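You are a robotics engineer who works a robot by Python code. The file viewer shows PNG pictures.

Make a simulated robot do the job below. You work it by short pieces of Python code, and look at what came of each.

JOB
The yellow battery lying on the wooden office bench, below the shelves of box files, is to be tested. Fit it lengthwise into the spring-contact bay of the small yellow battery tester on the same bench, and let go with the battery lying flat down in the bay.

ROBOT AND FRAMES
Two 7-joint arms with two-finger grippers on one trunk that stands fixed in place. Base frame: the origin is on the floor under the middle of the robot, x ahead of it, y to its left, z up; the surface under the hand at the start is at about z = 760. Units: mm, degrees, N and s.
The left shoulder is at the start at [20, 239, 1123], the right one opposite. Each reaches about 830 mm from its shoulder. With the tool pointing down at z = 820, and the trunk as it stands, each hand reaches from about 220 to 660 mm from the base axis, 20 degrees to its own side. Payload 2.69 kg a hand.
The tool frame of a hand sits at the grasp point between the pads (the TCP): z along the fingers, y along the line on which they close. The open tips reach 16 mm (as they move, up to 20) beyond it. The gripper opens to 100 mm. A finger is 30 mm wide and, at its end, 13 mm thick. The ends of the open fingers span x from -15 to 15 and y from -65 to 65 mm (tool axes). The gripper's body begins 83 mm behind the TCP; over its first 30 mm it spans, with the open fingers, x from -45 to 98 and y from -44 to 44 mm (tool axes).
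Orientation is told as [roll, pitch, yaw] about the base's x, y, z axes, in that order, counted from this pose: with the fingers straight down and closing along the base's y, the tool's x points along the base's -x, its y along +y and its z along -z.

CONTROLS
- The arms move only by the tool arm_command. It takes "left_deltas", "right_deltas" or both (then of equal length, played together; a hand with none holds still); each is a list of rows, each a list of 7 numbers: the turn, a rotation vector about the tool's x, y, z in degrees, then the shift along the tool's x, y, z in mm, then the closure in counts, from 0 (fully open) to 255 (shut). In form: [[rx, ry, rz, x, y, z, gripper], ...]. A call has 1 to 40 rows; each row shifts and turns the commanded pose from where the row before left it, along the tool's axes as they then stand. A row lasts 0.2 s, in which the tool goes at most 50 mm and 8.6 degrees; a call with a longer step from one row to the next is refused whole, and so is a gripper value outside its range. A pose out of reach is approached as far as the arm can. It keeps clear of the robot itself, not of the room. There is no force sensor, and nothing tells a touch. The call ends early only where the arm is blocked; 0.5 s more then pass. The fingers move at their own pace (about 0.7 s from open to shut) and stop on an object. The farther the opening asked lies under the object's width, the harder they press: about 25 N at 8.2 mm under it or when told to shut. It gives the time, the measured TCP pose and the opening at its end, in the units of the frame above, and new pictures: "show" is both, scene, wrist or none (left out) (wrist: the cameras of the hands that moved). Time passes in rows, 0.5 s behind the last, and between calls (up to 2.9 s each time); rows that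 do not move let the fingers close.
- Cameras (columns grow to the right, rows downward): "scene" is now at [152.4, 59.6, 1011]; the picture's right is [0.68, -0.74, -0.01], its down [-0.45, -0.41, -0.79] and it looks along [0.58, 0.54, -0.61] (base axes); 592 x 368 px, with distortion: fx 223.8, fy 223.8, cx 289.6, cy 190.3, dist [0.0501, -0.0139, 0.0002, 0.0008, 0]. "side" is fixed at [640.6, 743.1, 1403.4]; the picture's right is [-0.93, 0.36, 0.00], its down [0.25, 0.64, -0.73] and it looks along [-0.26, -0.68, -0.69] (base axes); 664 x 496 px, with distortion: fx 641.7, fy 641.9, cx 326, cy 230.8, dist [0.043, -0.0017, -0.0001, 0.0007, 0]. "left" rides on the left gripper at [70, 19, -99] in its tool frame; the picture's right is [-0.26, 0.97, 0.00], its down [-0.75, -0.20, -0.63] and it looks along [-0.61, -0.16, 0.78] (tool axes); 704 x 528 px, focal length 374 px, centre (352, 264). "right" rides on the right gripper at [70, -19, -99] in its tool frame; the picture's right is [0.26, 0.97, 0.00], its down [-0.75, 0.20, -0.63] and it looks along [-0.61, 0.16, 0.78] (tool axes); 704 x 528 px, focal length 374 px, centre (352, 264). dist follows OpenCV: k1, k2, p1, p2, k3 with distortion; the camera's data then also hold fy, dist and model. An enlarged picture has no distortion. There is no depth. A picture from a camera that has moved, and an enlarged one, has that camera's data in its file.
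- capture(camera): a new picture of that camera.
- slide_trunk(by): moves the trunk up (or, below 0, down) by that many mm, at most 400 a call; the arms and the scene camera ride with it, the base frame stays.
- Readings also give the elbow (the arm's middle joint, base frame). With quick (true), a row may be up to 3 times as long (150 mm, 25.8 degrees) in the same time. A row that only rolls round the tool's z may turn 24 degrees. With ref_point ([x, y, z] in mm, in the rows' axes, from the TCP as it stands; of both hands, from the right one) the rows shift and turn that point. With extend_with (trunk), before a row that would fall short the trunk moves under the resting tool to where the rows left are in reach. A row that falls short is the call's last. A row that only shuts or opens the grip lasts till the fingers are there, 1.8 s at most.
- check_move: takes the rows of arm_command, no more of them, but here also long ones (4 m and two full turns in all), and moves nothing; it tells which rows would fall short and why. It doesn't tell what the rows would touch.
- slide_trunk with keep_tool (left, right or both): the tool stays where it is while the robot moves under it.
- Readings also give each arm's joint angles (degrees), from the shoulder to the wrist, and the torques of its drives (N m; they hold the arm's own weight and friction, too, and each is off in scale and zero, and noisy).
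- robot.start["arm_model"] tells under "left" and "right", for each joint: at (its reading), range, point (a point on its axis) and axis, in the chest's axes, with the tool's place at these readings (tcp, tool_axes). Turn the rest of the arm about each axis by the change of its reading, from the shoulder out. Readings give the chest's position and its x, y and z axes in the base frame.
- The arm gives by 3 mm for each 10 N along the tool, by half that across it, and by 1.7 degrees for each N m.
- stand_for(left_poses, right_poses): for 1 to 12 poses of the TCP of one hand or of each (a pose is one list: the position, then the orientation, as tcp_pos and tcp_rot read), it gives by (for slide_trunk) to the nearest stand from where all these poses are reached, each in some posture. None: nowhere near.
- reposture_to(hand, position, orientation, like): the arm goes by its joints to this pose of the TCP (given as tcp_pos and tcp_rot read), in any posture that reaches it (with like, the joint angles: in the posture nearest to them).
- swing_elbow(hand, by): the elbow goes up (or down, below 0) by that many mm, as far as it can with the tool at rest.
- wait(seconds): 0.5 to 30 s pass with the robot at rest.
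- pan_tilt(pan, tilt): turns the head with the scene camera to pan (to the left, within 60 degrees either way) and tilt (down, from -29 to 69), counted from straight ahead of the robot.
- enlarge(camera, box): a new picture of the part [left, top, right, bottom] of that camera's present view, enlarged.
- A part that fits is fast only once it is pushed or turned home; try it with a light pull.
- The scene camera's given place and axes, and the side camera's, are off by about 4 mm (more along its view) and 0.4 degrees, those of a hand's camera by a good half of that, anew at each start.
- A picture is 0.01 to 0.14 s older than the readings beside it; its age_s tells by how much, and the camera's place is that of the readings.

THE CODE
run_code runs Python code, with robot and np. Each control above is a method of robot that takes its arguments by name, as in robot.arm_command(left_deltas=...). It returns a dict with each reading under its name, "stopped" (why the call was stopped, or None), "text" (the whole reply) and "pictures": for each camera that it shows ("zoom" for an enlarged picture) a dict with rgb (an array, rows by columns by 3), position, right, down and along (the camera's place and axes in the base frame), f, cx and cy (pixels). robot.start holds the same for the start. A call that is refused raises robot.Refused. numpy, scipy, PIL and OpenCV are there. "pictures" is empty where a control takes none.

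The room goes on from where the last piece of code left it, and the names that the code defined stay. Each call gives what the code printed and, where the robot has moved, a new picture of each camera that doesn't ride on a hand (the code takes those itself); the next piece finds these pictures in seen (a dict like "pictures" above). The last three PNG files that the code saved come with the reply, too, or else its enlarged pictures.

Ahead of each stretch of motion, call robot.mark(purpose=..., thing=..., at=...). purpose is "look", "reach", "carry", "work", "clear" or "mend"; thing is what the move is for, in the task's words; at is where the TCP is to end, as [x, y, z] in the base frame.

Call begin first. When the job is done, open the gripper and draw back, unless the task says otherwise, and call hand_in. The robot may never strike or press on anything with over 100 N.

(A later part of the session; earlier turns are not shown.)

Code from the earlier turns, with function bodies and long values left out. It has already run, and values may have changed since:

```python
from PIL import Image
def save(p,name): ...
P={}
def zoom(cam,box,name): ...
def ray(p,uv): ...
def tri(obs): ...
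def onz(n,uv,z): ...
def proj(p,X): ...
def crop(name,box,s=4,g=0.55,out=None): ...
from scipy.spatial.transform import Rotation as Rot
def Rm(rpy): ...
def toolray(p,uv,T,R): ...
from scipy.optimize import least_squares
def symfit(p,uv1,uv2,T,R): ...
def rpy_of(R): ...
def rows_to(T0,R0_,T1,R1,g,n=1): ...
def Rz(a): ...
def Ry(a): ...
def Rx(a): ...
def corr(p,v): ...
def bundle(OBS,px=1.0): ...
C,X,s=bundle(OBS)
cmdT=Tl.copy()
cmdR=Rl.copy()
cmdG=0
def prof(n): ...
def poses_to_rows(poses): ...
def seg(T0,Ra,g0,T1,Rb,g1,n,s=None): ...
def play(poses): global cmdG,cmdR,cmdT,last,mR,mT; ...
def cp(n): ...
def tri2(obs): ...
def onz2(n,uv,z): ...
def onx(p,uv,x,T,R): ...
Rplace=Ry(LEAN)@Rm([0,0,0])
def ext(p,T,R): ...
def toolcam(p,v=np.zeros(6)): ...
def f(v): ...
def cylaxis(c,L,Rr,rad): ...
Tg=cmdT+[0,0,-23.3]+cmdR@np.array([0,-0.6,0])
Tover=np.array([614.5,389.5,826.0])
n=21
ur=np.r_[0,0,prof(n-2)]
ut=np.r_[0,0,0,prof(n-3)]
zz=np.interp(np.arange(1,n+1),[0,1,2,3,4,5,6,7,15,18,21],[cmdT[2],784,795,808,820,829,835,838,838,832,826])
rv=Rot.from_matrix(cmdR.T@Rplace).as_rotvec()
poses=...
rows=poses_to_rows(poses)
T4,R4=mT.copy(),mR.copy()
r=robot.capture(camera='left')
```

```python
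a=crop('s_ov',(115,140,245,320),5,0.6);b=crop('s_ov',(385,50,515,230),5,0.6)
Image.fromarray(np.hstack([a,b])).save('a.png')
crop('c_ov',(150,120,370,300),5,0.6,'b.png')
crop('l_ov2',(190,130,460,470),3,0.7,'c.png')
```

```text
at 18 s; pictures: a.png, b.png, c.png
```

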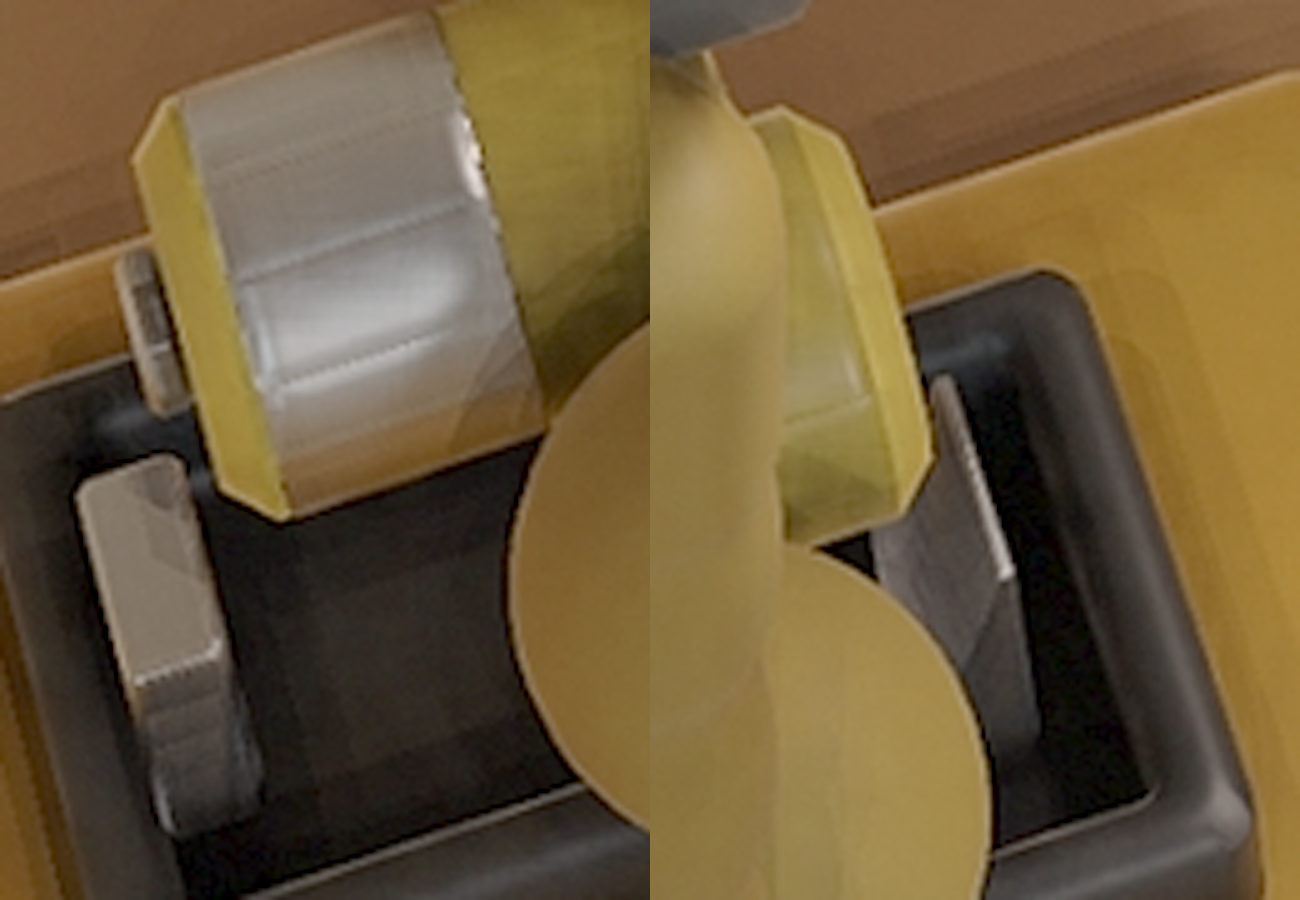

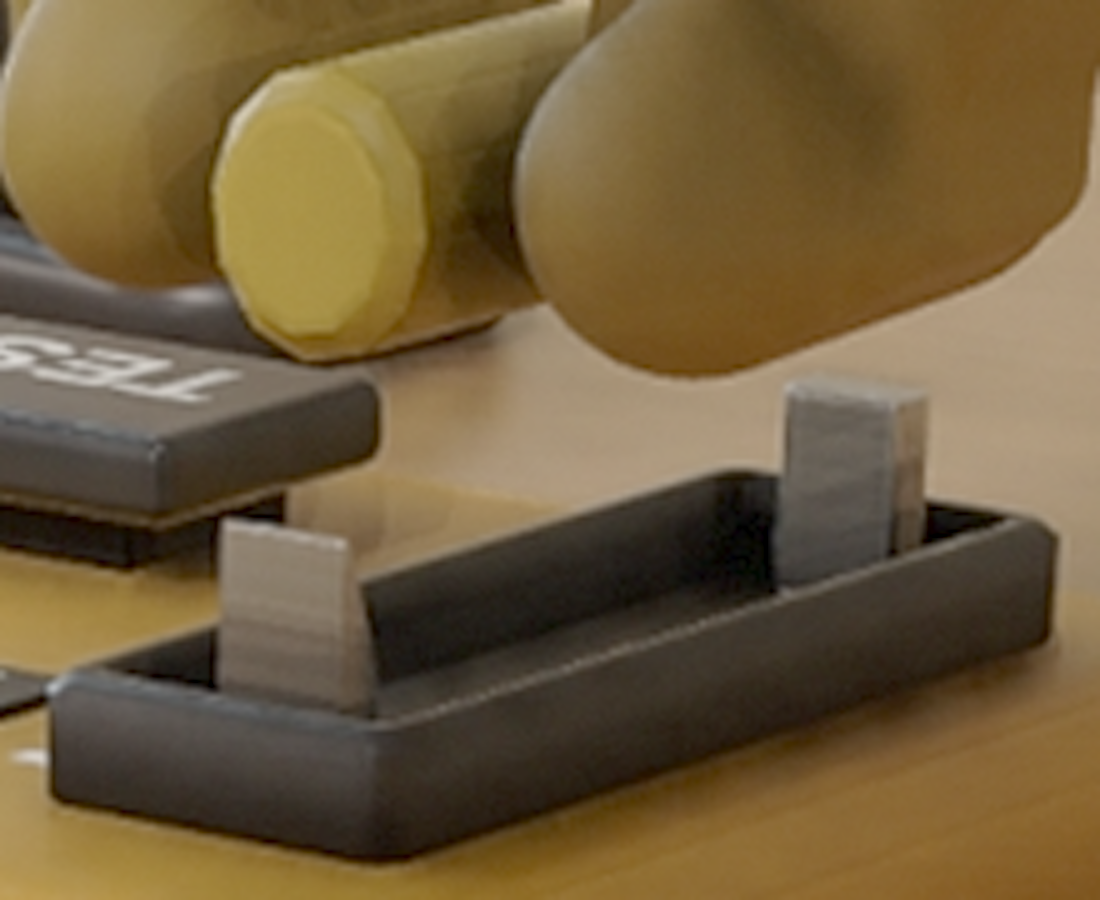

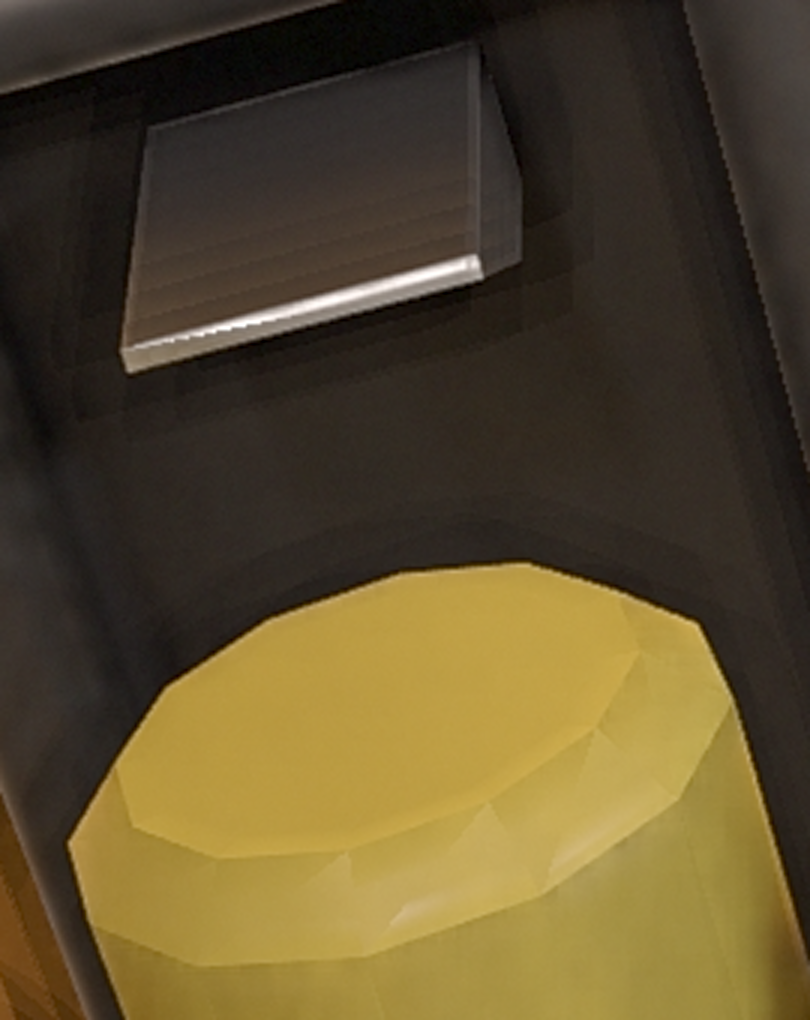

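```python
def anchor(name,pts,v0,sp=1.2,sr=0.12):
    def f(v):
        c=corr(P[name],v);return np.r_[np.concatenate([(proj(c,X[k])-uv)/1.0 for k,uv in pts]),(v[:3]-v0[:3])/sp,(v[3:]-v0[3:])/sr]
    s=least_squares(f,v0.copy(),loss='soft_l1',f_scale=2);print(name,s.x,s.fun[:2*len(pts)]);return corr(P[name],s.x)
def tri3(obs):
    A=np.zeros((3,3));b=np.zeros(3);rs=[]
    for c,uv in obs:
        o,d=ray(c,uv);M=np.eye(3)-np.outer(d,d);A+=M;b+=M@o;rs.append((o,M))
    x=np.linalg.solve(A,b)
    return x,[round(float(np.linalg.norm(M@(x-o))),2) for o,M in rs]
cl=anchor('l_ov2',[('leafA',(232,250.3)),('leafB',(350,218.7)),('minus',(511,91)),('d2',(670,246)),('rim_mp',(412,106))],C['l'])
cc=anchor('c_ov',[('leafA',(219.2,228.2)),('leafB',(194.4,224.2)),('post',(321.4,198))],C['c'])
cs=cp('s_ov')
negf,e=tri3([(cl,(315.4,366.6)),(cc,(210.4,163.4)),(cs,(431,109.7))]);print('neg face',negf,e,'tool',R4.T@(negf-T4))
def onplane(c,uv,k,val):
    o,d=ray(c,uv);return o+d*(val-o[k])/d[k]
for y in (negf[1]-0.5,negf[1],negf[1]+0.5): print('nub',onplane(cs,(142.4,207.6),1,y))
print('post inner top',onplane(cs,(150.6,231.4),2,X['post'][2]),onplane(cs,(159,268.4),2,X['post'][2]))
print('post inner low',onplane(cs,(115+262/5,140+775/5),1,393))
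print('leaf knee',onplane(cs,(442.4,197.2),1,392.8),'leaf outer low',onplane(cs,(385+388/5,50+735/5),1,392.8))
print('leaf knee L',onplane(cl,(190+521/3,130+260/3),1,392.8),onplane(cl,(190+521/3,130+180/3),1,392.8),onplane(cl,(190+478/3,130+42/3),1,392.8))
print('rim corners',onplane(cl,(158,172),2,788.5),onplane(cl,(412,106),2,788.5))
# battery direction in the hand camera
c2=corr(P['l_ov'],least_squares(lambda v:np.r_[corr(P['l_ov2'],v)['position']-cl['position'],100*(corr(P['l_ov2'],v)['along']-cl['along']),100*(corr(P['l_ov2'],v)['right']-cl['right'])],np.zeros(6)).x)
print(cylaxis(c2,[(198,216),(290,466)],[(319,184),(389,440)],7.0))
```

```text
l_ov2 [ 0.19 -1.84  1.34  0.08  0.01 -0.05] [ 1.19  0.65  0.22  0.74 -1.4  -0.09  0.16 -0.07 -0.31 -1.59]
c_ov [ 0.22  1.09  2.39 -0.41 -0.28 -0.01] [-0.41 -0.33  0.93  0.8  -0.46 -0.36]
neg face [594.08 389.95 811.74] [0.18, 0.06, 0.12] tool [19.53  0.98 15.32]
nub [643.75 389.45 810.57]
nub [643.75 389.95 811.41]
nub [643.75 390.45 812.24]
post inner top [643.49 385.06 795.1 ] [643.69 392.22 795.1 ]
post inner low [643.49 393.   787.27]
leaf knee [595.02 392.8  788.34] leaf outer low [591.58 392.8  786.2 ]
leaf knee L [594.85 392.8  789.86] [594.82 392.8  785.47] [591.16 392.8  786.12]
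rim corners [588.71 379.99 788.5 ] [588.88 397.8  788.5 ]
(array([535.12, 390.23, 811.2 ]), array([-1.  ,  0.01,  0.05]))
at 18 s; pictures: none, as the robot has not moved
```

```python
gpt=np.array([0,0,14.5])
Rins=Rz(0.25)@Ry(-0.3)@Rm([0,0,0])
Gc=cmdT+cmdR@gpt
Gn=Gc+[-0.8,-1.05,-7.5]
Tn=Gn-Rins@gpt
poses=seg(cmdT,cmdR,255,Tn,Rins,255,4,s=[0.3,0.7,0.92,1.0])
print(robot.check_move(left_deltas=poses_to_rows(poses+[(Tn+[3,0,-14],Rins,255)]))['text'])
play(poses)
T5,R5=mT.copy(),mR.copy()
zoom('side',[175,400,285,483],'s_o2')
zoom('left',[285,105,402,205],'l_o2')
zoom('scene',[285,55,345,100],'c_o2')
a=crop('s_o2',(115,150,245,330),5,0.6);b=crop('s_o2',(385,60,515,240),5,0.6)
Image.fromarray(np.hstack([a,b])).save('a.png')
crop('c_o2',(150,120,370,300),5,0.6,'b.png')
crop('l_o2',(190,130,460,470),3,0.7,'c.png')
```

```text
every row is in reach
time: 18.8
left_tcp_pos: [611.4, 387.4, 817.8]
left_tcp_rot: [-0.2, -0.1, 0.1]
left_opening: 14.5
left_joint angles: [112.9, 13.6, -5.4, 46.3, 0.1, -65.0, -14.6]
left_joint torques: [27.51, -2.82, 0.38, -5.1, -0.08, -0.17, -0.1]
left_elbow: [320.2, 317.4, 1126.0]
right_tcp_pos: [430.5, 17.0, 948.5]
right_tcp_rot: [-0.1, 0.1, 0.0]
right_opening: 100.0
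right_joint angles: [117.1, 9.5, 78.6, 88.9, 116.0, 84.5, -104.6]
right_joint torques: [16.53, 2.27, 7.15, -2.35, 0.14, -0.04, -0.01]
right_elbow: [310.9, -261.3, 1176.6]
left joints allow a turn about the tool's z of: [170.0, -200.0]
trunk travel left (down, up): [-260.0, 430.0]
chest position: [18.0, 0.1, 1032.9]
chest axes: [[0.9998, 0.0, -0.0174], [0.0, 1.0, -0.0001], [0.0174, 0.0001, 0.9998]]
head pan, tilt: [40.2, 36.8]
cmd [614.26 388.45 818.51] [ 0.   -0.3   0.25] err [-2.86 -1.05 -0.71] [-0.2   0.2  -0.15]
s_o2 6.06 times; it has an f, cx and cy of its own 3889.7 911.3 -1020.4 (498, 664, 3)
l_o2 5.28 times; it has an f, cx and cy of its own 1974.7 396.9 839.5 (528, 704, 3)
c_o2 8.51 times; it has an f, cx and cy of its own 1904.4 82.5 1133.1 (373, 592, 3)
at 19 s; pictures: scene, side, a.png, b.png, c.png
```

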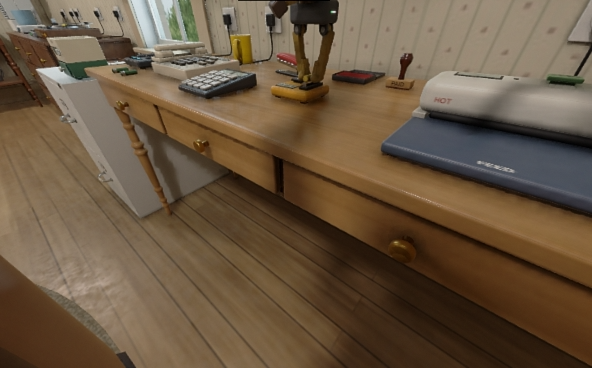

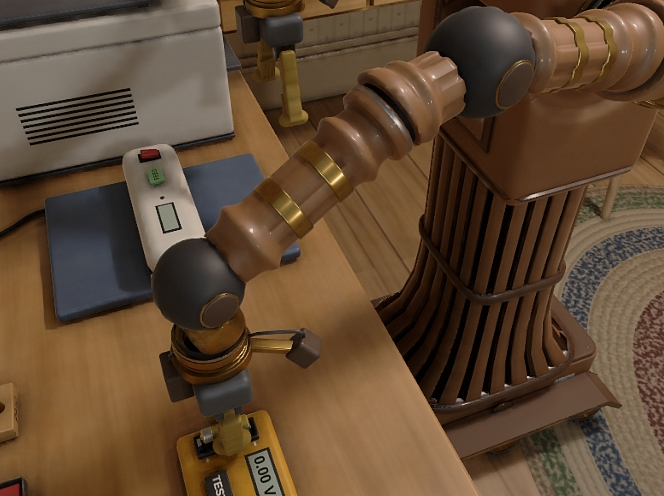

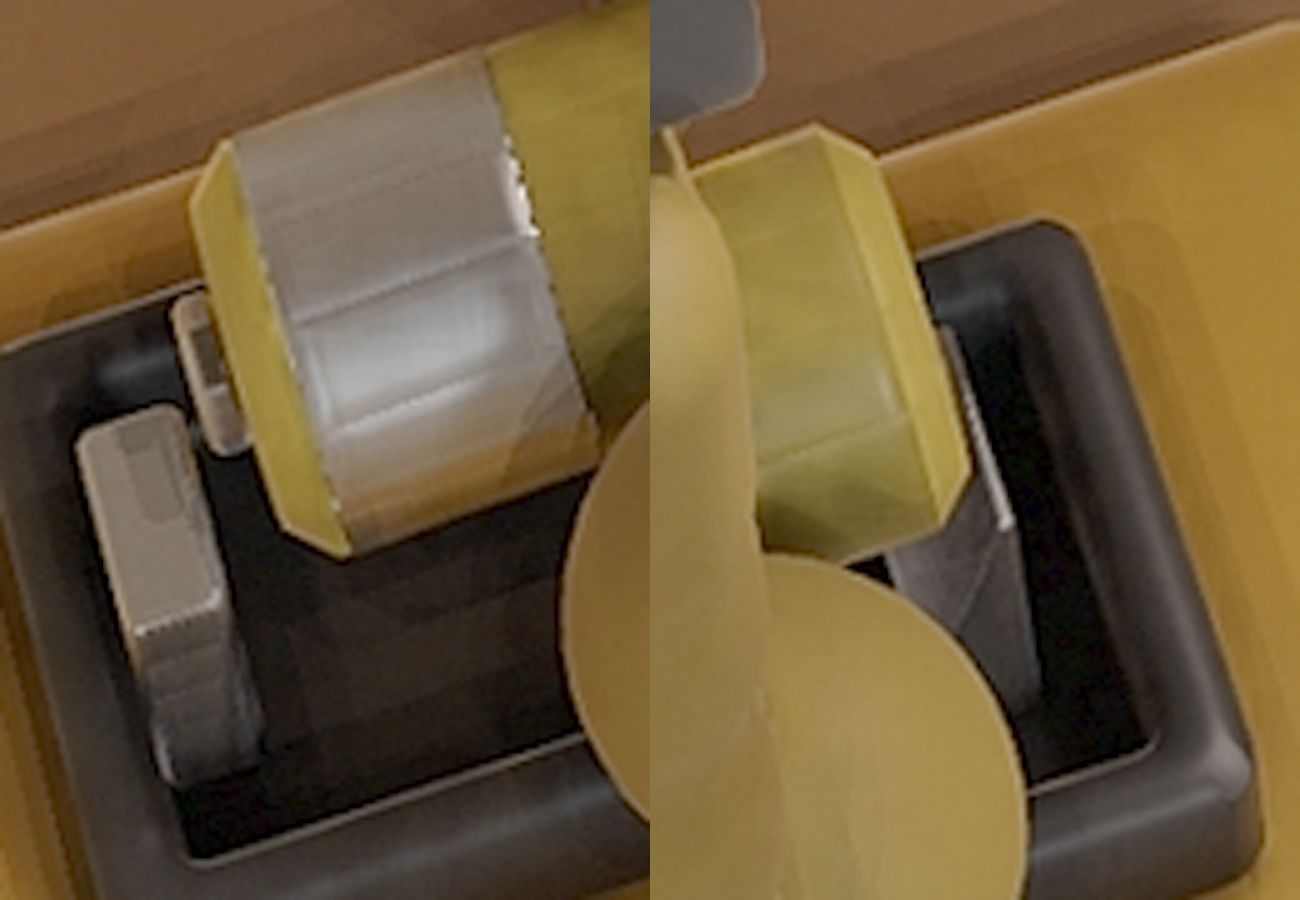

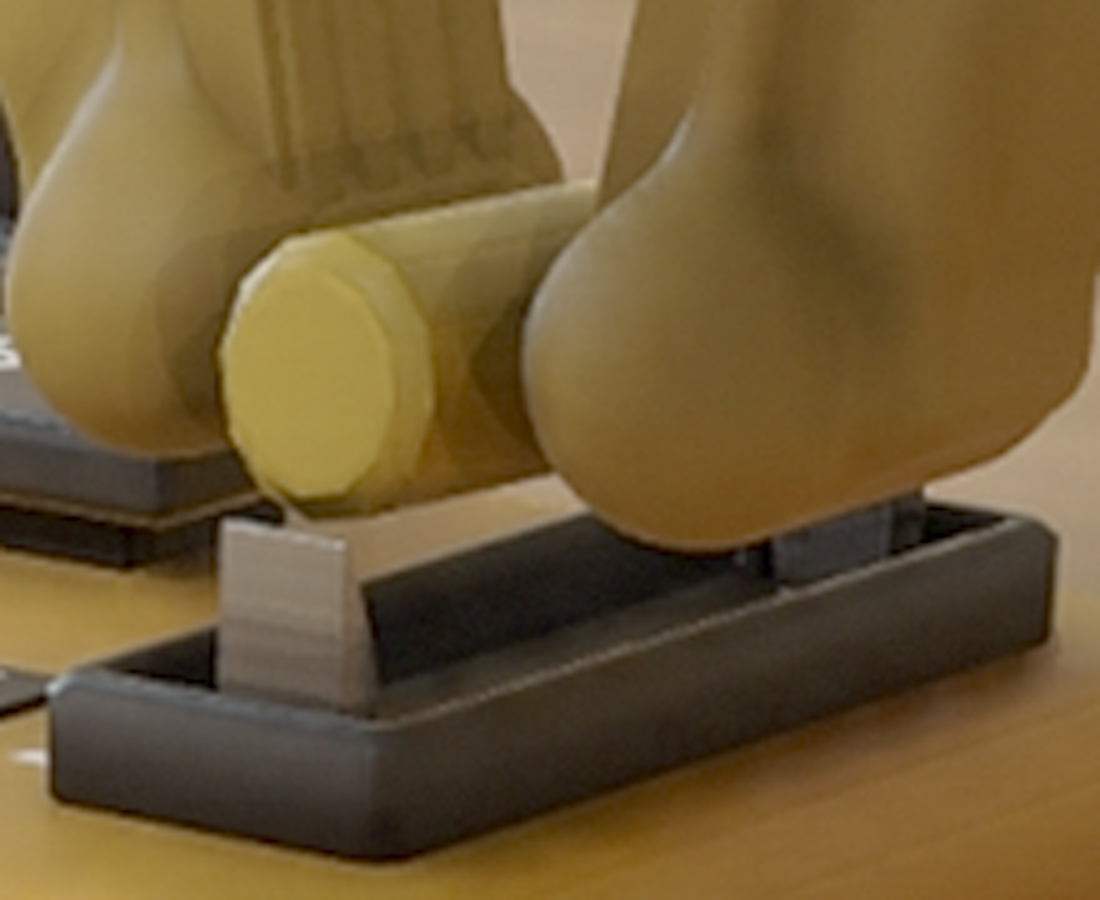

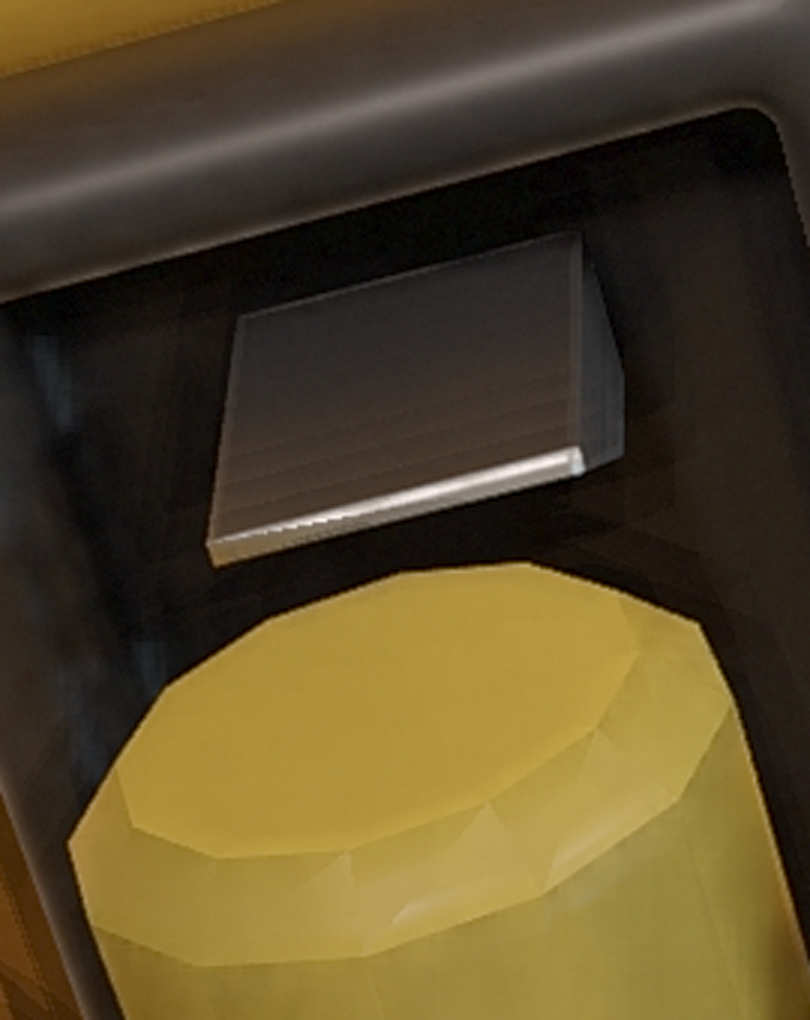

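```python
cl=anchor('l_o2',[('leafA',(260.7,314.7)),('leafB',(383.3,283.7)),('rim_mp',(446,167.3))],np.array([0.19,-1.84,1.34,0.08,0.01,-0.05]))
cc=anchor('c_o2',[('leafA',(219.2,228.2)),('leafB',(194.4,224.2)),('post',(321.4,198))],C['c'])
cs=cp('s_o2')
negf,e=tri3([(cl,(315.4,366.6)),(cc,(211.6,196)),(cs,(439.0,123.8))]);print('neg face',negf,e,'tool',R5.T@(negf-T5))
for y in (negf[1]-0.5,negf[1],negf[1]+0.5): print('nub',onplane(cs,(153.5,225.5),1,y))
```

```text
l_o2 [ 0.64 -0.54  1.34  0.06  0.03 -0.05] [ 0.43  0.46 -0.95 -0.1   0.49 -0.31]
c_o2 [ 0.23  1.1   2.39 -0.41 -0.28 -0.01] [-0.41 -0.33  0.93  0.8  -0.45 -0.35]
neg face [592.94 388.37 804.26] [0.09, 0.06, 0.08] tool [18.48  1.05 13.51]
nub [642.78 387.87 801.39]
nub [642.78 388.37 802.23]
nub [642.78 388.87 803.08]
at 19 s; pictures: none, as the robot has not moved
```

```python
Tn=cmdT+[0.15,0.4,-9.6]
robot.mark(purpose='carry',thing='yellow battery into the bay of the battery tester',at=[float(x) for x in Tn])
poses=[(cmdT+np.array([0.15*a,0.4*a,-9.6*b]),cmdR,255) for a,b in [(0.6,0.12),(1,0.32),(1,0.54),(1,0.75),(1,0.91),(1,1)]]
play(poses)
T6,R6=mT.copy(),mR.copy()
def look(k):
    zoom('side',[175,400,285,483],'s_'+k)
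    zoom('left',[285,125,402,225],'l_'+k)
    zoom('scene',[285,55,345,100],'c_'+k)
    a=crop('s_'+k,(115,170,245,350),5,0.6);b=crop('s_'+k,(385,70,515,250),5,0.6)
    Image.fromarray(np.hstack([a,b])).save('a.png')
    crop('c_'+k,(150,120,370,300),5,0.6,'b.png')
    crop('l_'+k,(0,0,704,528),1.3,0.7,'c.png')
look('i1')
```

```text
time: 20.1
left_tcp_pos: [613.6, 388.5, 810.4]
left_tcp_rot: [-0.2, -0.2, 0.0]
left_opening: 14.5
left_joint angles: [111.7, 13.7, -5.2, 45.4, 0.2, -64.7, -14.7]
left_joint torques: [25.73, -2.48, 0.19, -4.25, -0.01, 0.4, -0.07]
left_elbow: [322.9, 316.5, 1121.3]
right_tcp_pos: [430.2, 16.8, 948.6]
right_tcp_rot: [-0.1, 0.1, 0.0]
right_opening: 100.0
right_joint angles: [117.1, 9.5, 78.6, 88.9, 116.0, 84.5, -104.6]
right_joint torques: [16.33, 2.11, 7.1, -2.37, 0.12, -0.03, 0.06]
right_elbow: [310.9, -261.3, 1176.6]
left joints allow a turn about the tool's z of: [170.0, -200.0]
trunk travel left (down, up): [-260.0, 430.0]
chest position: [17.6, -0.1, 1033.0]
chest axes: [[0.9999, 0.0, -0.017], [0.0, 1.0, 0.0001], [0.017, -0.0001, 0.9999]]
head pan, tilt: [40.2, 36.8]
cmd [614.41 388.85 808.91] [ 0.   -0.3   0.25] err [-0.81 -0.35  1.49] [-0.2   0.1  -0.25]
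s_i1 6.06 times; it has an f, cx and cy of its own 3889.7 911.3 -1020.4 (498, 664, 3)
l_i1 5.28 times; it has an f, cx and cy of its own 1974.7 396.9 733.9 (528, 704, 3)
c_i1 8.51 times; it has an f, cx and cy of its own 1904.4 82.5 1133.1 (373, 592, 3)
at 20 s; pictures: scene, side, a.png, b.png, c.png
```

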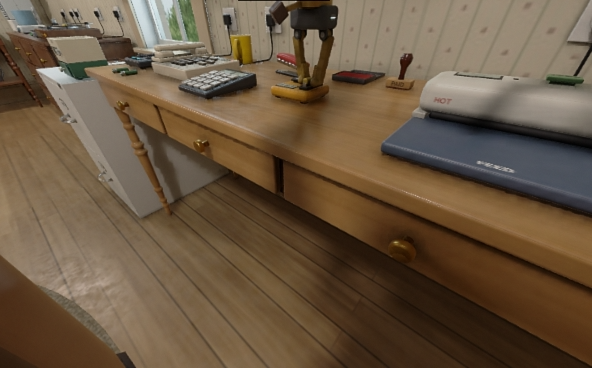

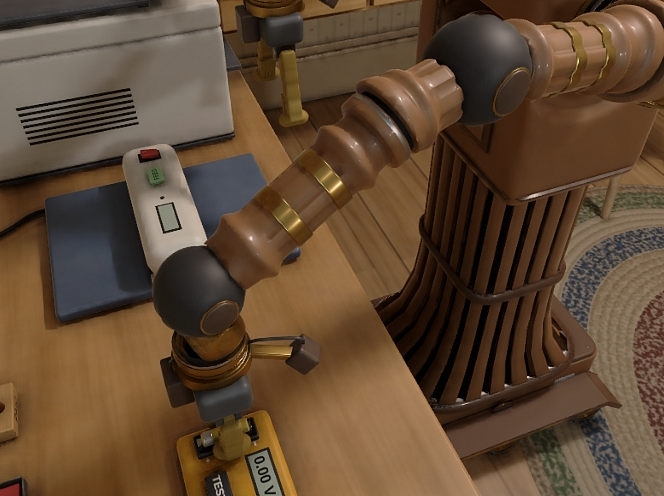

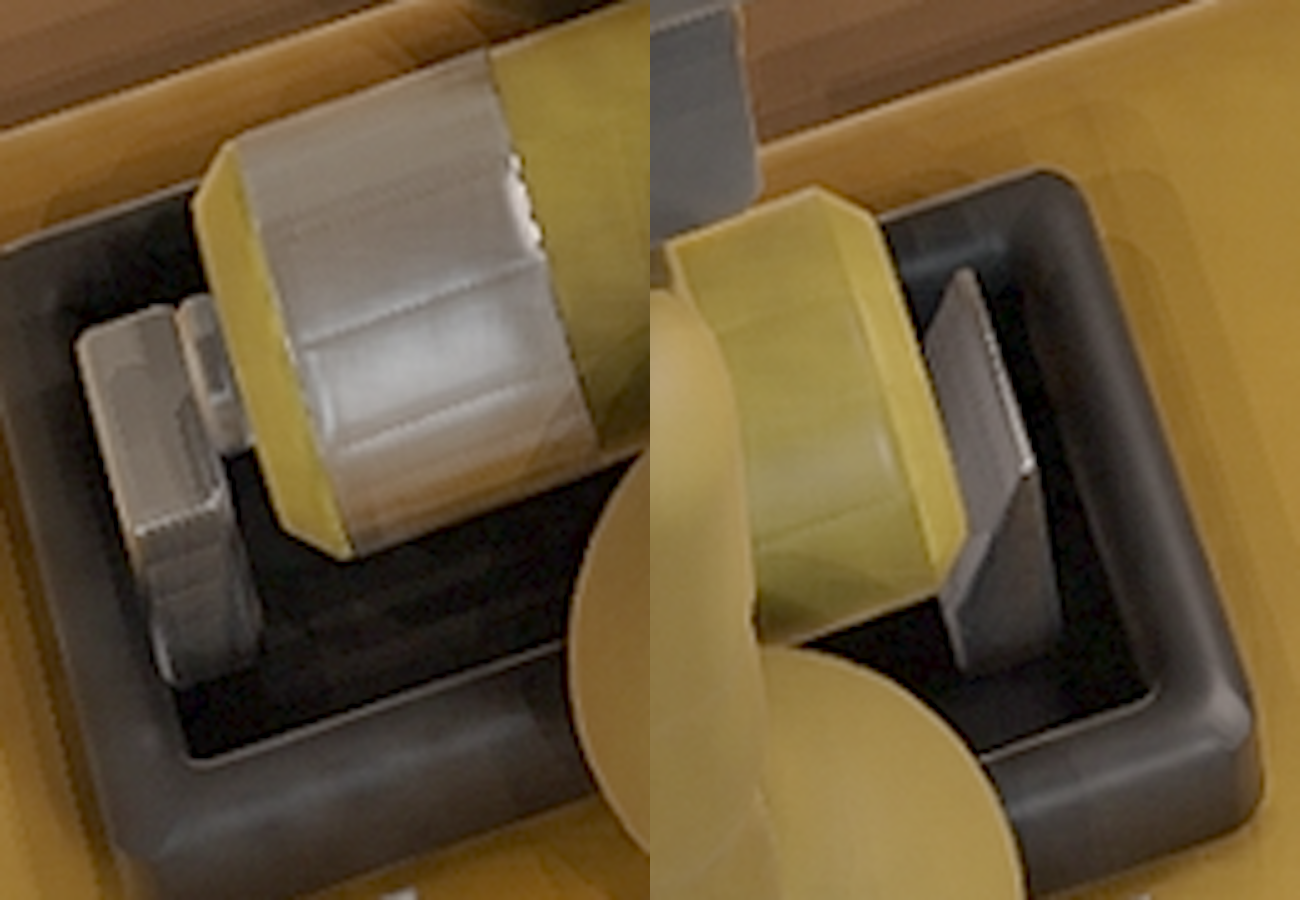

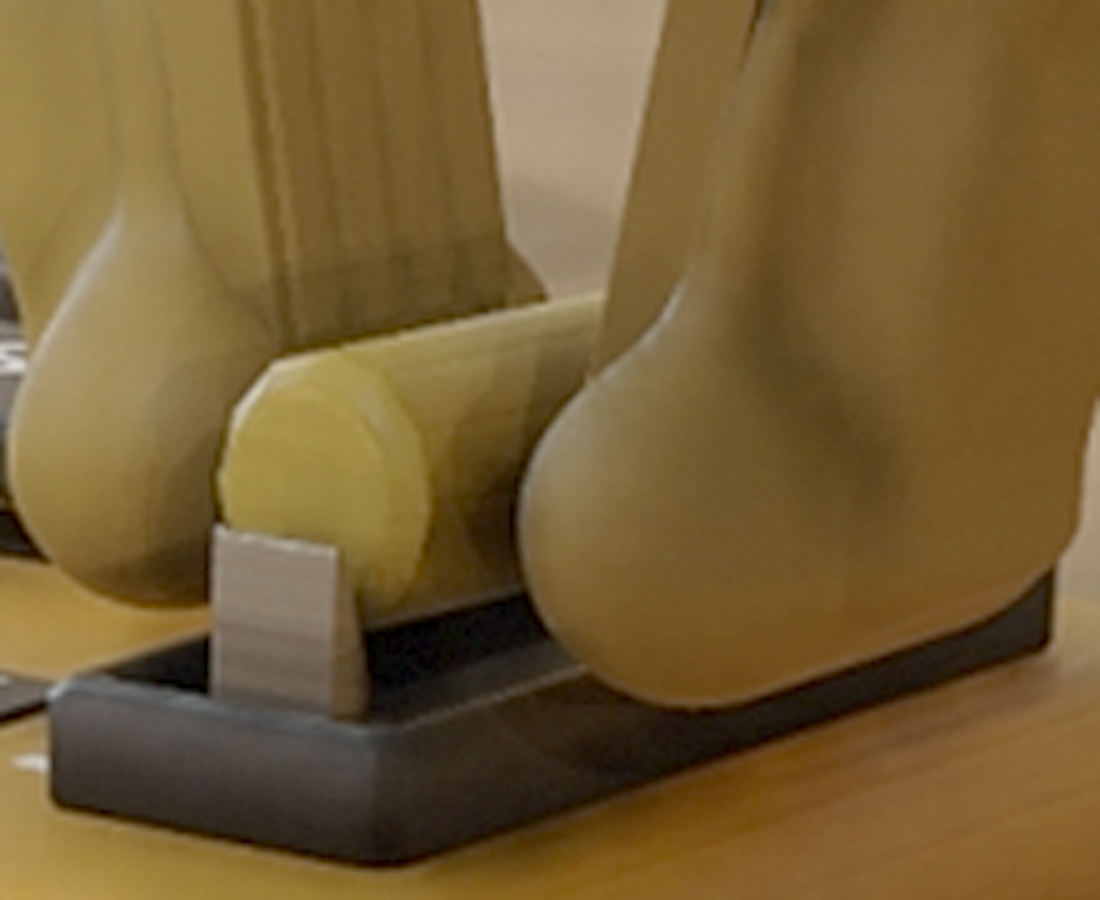

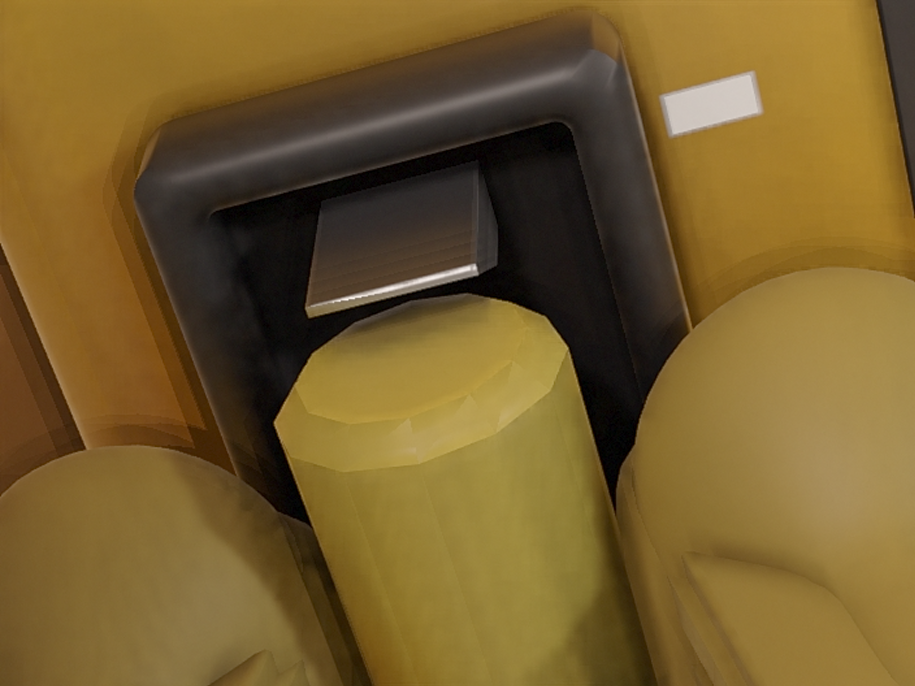

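```python
cl=anchor('l_i1',[('minus',(711/1.3,103/1.3)),('rim_mp',(568/1.3,125/1.3))],np.array([0.3,-1.0,1.34,0.06,0.02,-0.05]))
cc=anchor('c_i1',[('minus',(150+33/5,120+764/5))],C['c'])
cs=cp('s_i1')
cc0=corr(P['c_i1'],np.array([0.23,1.1,2.39,-0.41,-0.28,-0.01]))
print('leaf',onplane(cs,(385+378/5,70+470/5),1,392.74), onplane(cc0,(150+337/5,120+547/5),1,384.83))
negf,e=tri3([(cl,(414/1.3,358/1.3)),(cs,(385+271/5,70+375/5))]);print('neg face',negf,e)
print(onplane(cc0,(211.4,221),1,388.8))
print('nub',onplane(cs,(153.7,245.8),1,388.8))
for nm,uv in (('c_o2',(150+700/5,120+551/5)),('c_i1',(150+700/5,120+707/5))):
    print('near fingertip bottom',onplane(corr(P[nm],np.array([0.23,1.1,2.39,-0.41,-0.28,-0.01])),uv,1,375))
```

```text
l_i1 [ 0.84 -0.75  3.08  0.02  0.   -0.03] [-1.08  0.89  1.06 -0.84]
c_i1 [ 0.76  1.34  2.31 -0.44 -0.22  0.03] [0.12 0.13]
leaf [591.04 392.74 796.82] [591.03 384.83 797.27]
neg face [593.56 389.18 798.72] [0.12, 0.12]
[593.57 388.8  798.36]
nub [643.59 388.8  796.73]
near fingertip bottom [610.51 375.   794.61]
near fingertip bottom [611.15 375.   786.95]
at 20 s; pictures: none, as the robot has not moved
```

```python
poses=[(cmdT+np.array([0,0,-3.0*b]),cmdR,255) for b in (0.4,0.8,1.0)]
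play(poses)
look('i2')
```

```text
time: 20.8
left_tcp_pos: [613.5, 388.5, 810.2]
left_tcp_rot: [-0.1, -0.2, 0.0]
left_opening: 14.5
left_joint angles: [111.8, 13.7, -5.2, 45.7, 0.2, -64.4, -14.7]
left_joint torques: [21.83, -2.74, 0.39, -3.14, 0.02, 0.06, -0.09]
left_elbow: [322.9, 316.5, 1121.3]
right_tcp_pos: [430.0, 16.7, 948.7]
right_tcp_rot: [-0.1, 0.1, 0.0]
right_opening: 100.0
right_joint angles: [117.1, 9.5, 78.6, 88.9, 116.0, 84.5, -104.6]
right_joint torques: [16.49, 2.18, 7.02, -2.23, 0.14, -0.01, -0.01]
right_elbow: [310.9, -261.3, 1176.6]
left joints allow a turn about the tool's z of: [170.0, -200.0]
trunk travel left (down, up): [-260.0, 430.0]
chest position: [17.5, -0.2, 1033.0]
chest axes: [[0.9999, 0.0, -0.0168], [0.0, 1.0, 0.0002], [0.0168, -0.0002, 0.9999]]
head pan, tilt: [40.2, 36.8]
cmd [614.41 388.85 805.91] [ 0.   -0.3   0.25] err [-0.91 -0.35  4.29] [-0.1   0.1  -0.25]
s_i2 6.06 times; it has an f, cx and cy of its own 3889.7 911.3 -1020.4 (498, 664, 3)
l_i2 5.28 times; it has an f, cx and cy of its own 1974.7 396.9 733.9 (528, 704, 3)
c_i2 8.51 times; it has an f, cx and cy of its own 1904.4 82.5 1133.1 (373, 592, 3)
at 21 s; pictures: scene, side, a.png, b.png, c.png
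```

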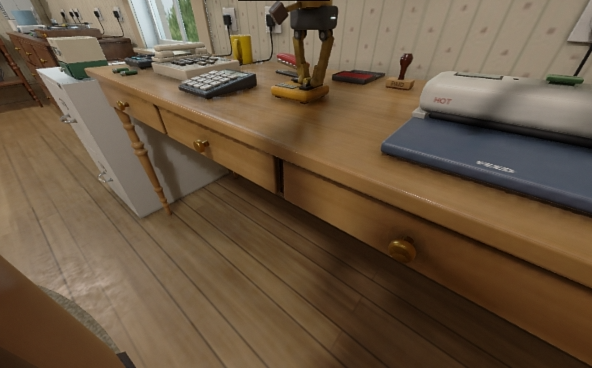

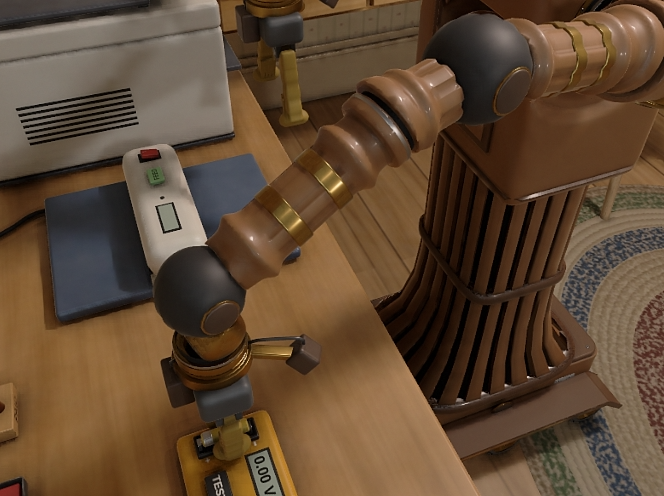

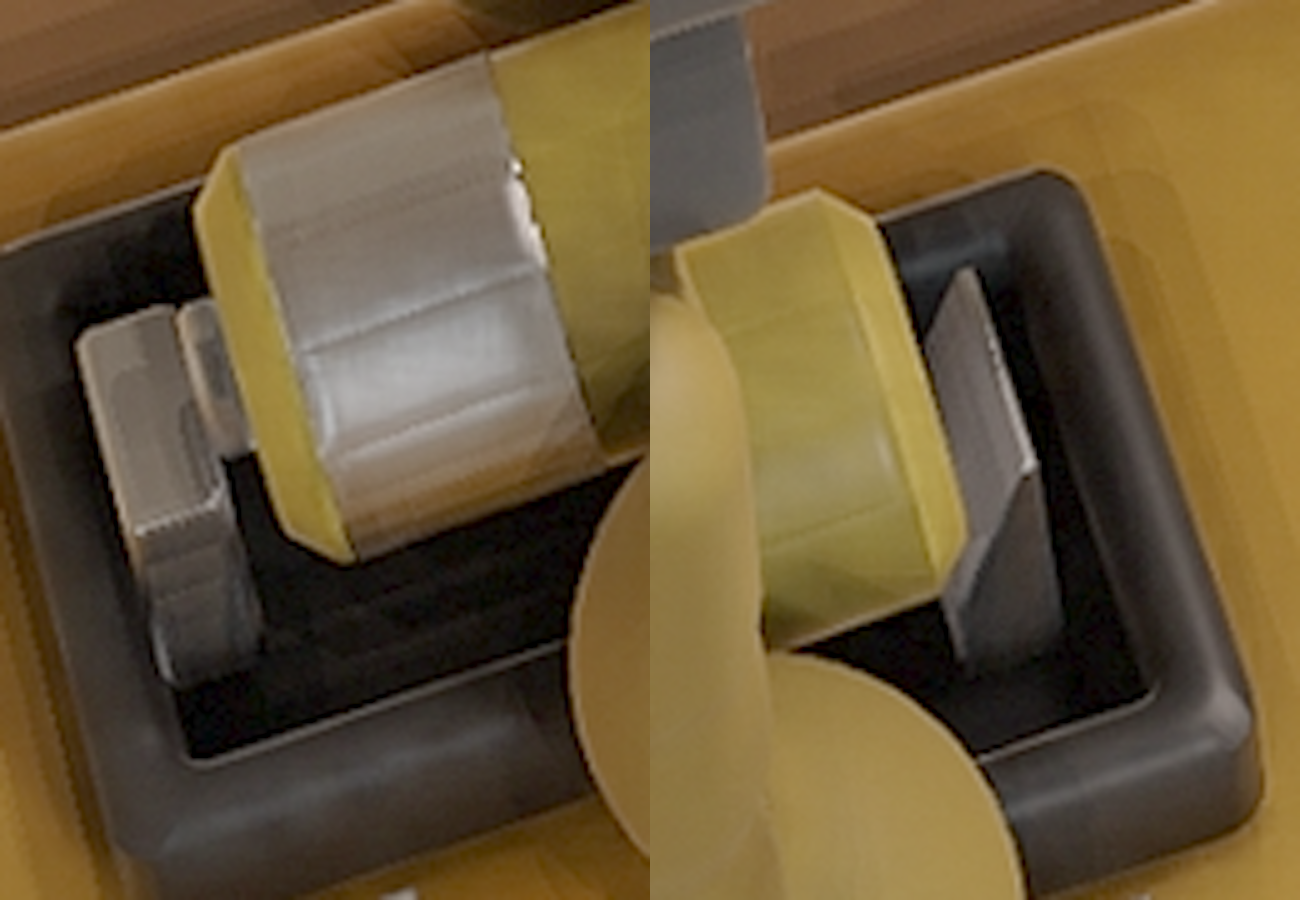

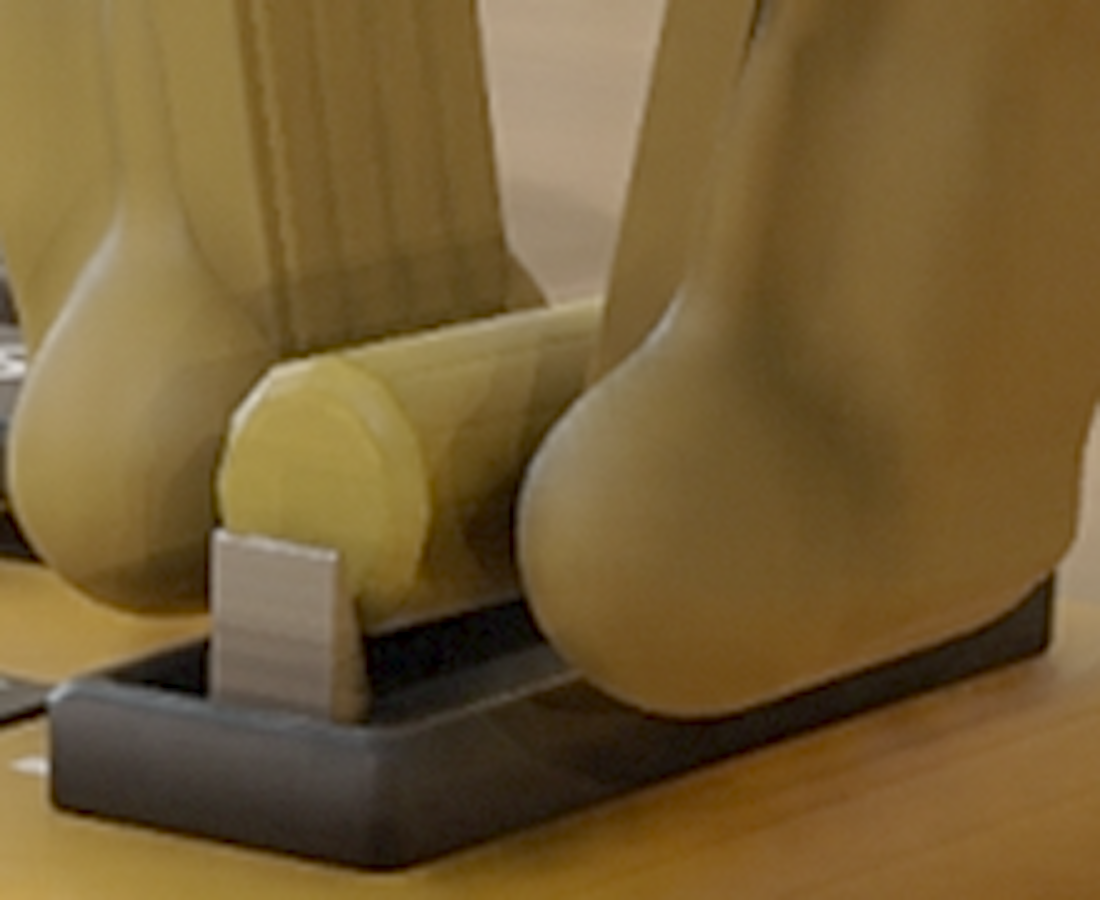

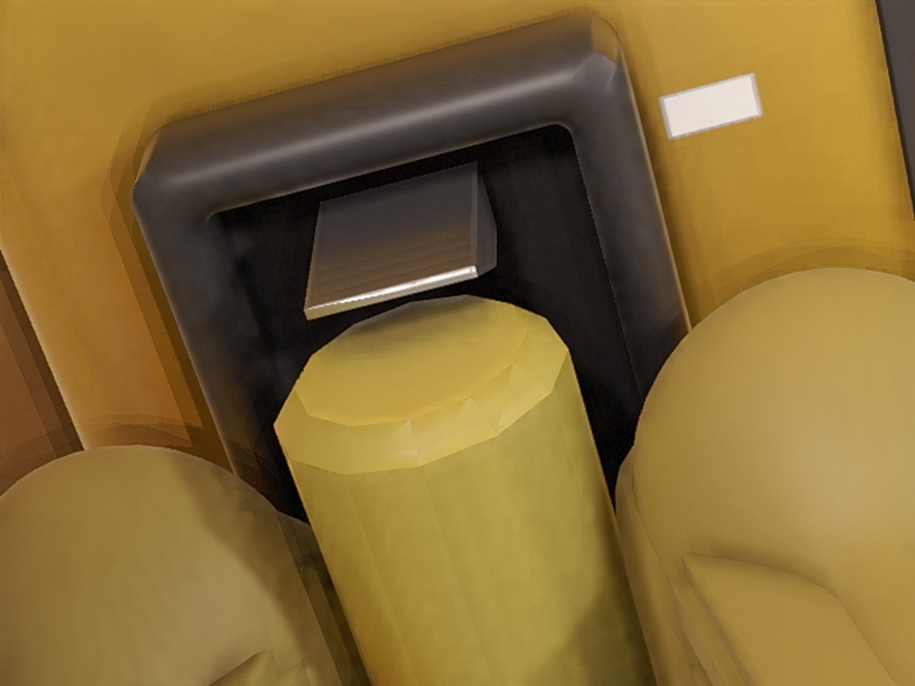

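```python
T0=cmdT.copy()
Tup=np.array([T0[0]+0.5,T0[1],830.0])
robot.mark(purpose='work',thing='press the yellow battery home in the bay',at=[float(Tup[0]),float(Tup[1]),816.0])
Tu=T0+[0,0,3.8]
poses=[(Tu,cmdR,255),(Tu,cmdR,200),(Tu,cmdR,200)]+seg(Tu,cmdR,200,Tup,cmdR,200,4,s=[0.2,0.55,0.85,1])
play(poses)
look('i3')
```

```text
time: 23.0
left_tcp_pos: [613.2, 388.8, 830.5]
left_tcp_rot: [-0.1, -0.1, 0.0]
left_opening: 21.8
left_joint angles: [113.6, 13.6, -5.4, 45.2, 0.0, -66.7, -14.7]
left_joint torques: [28.43, -3.67, 0.02, -4.51, -0.06, -0.02, -0.09]
left_elbow: [318.2, 316.7, 1136.0]
right_tcp_pos: [430.5, 16.9, 948.5]
right_tcp_rot: [-0.1, 0.1, 0.0]
right_opening: 100.0
right_joint angles: [117.1, 9.5, 78.6, 88.9, 116.0, 84.6, -104.6]
right_joint torques: [16.61, 2.23, 6.83, -2.78, 0.1, -0.03, 0.01]
right_elbow: [310.9, -261.3, 1176.6]
left joints allow a turn about the tool's z of: [170.0, -200.0]
trunk travel left (down, up): [-260.0, 430.0]
chest position: [18.0, -0.0, 1032.9]
chest axes: [[0.9998, 0.0, -0.0174], [0.0, 1.0, 0.0], [0.0174, 0.0, 0.9998]]
head pan, tilt: [40.2, 36.8]
cmd [614.91 388.85 830.  ] [ 0.   -0.3   0.25] err [-1.71 -0.05  0.5 ] [-0.1   0.2  -0.25]
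s_i3 6.06 times; it has an f, cx and cy of its own 3889.7 911.3 -1020.4 (498, 664, 3)
l_i3 5.28 times; it has an f, cx and cy of its own 1974.7 396.9 733.9 (528, 704, 3)
c_i3 8.51 times; it has an f, cx and cy of its own 1904.4 82.5 1133.1 (373, 592, 3)
at 23 s; pictures: scene, side, a.png, b.png, c.png
```

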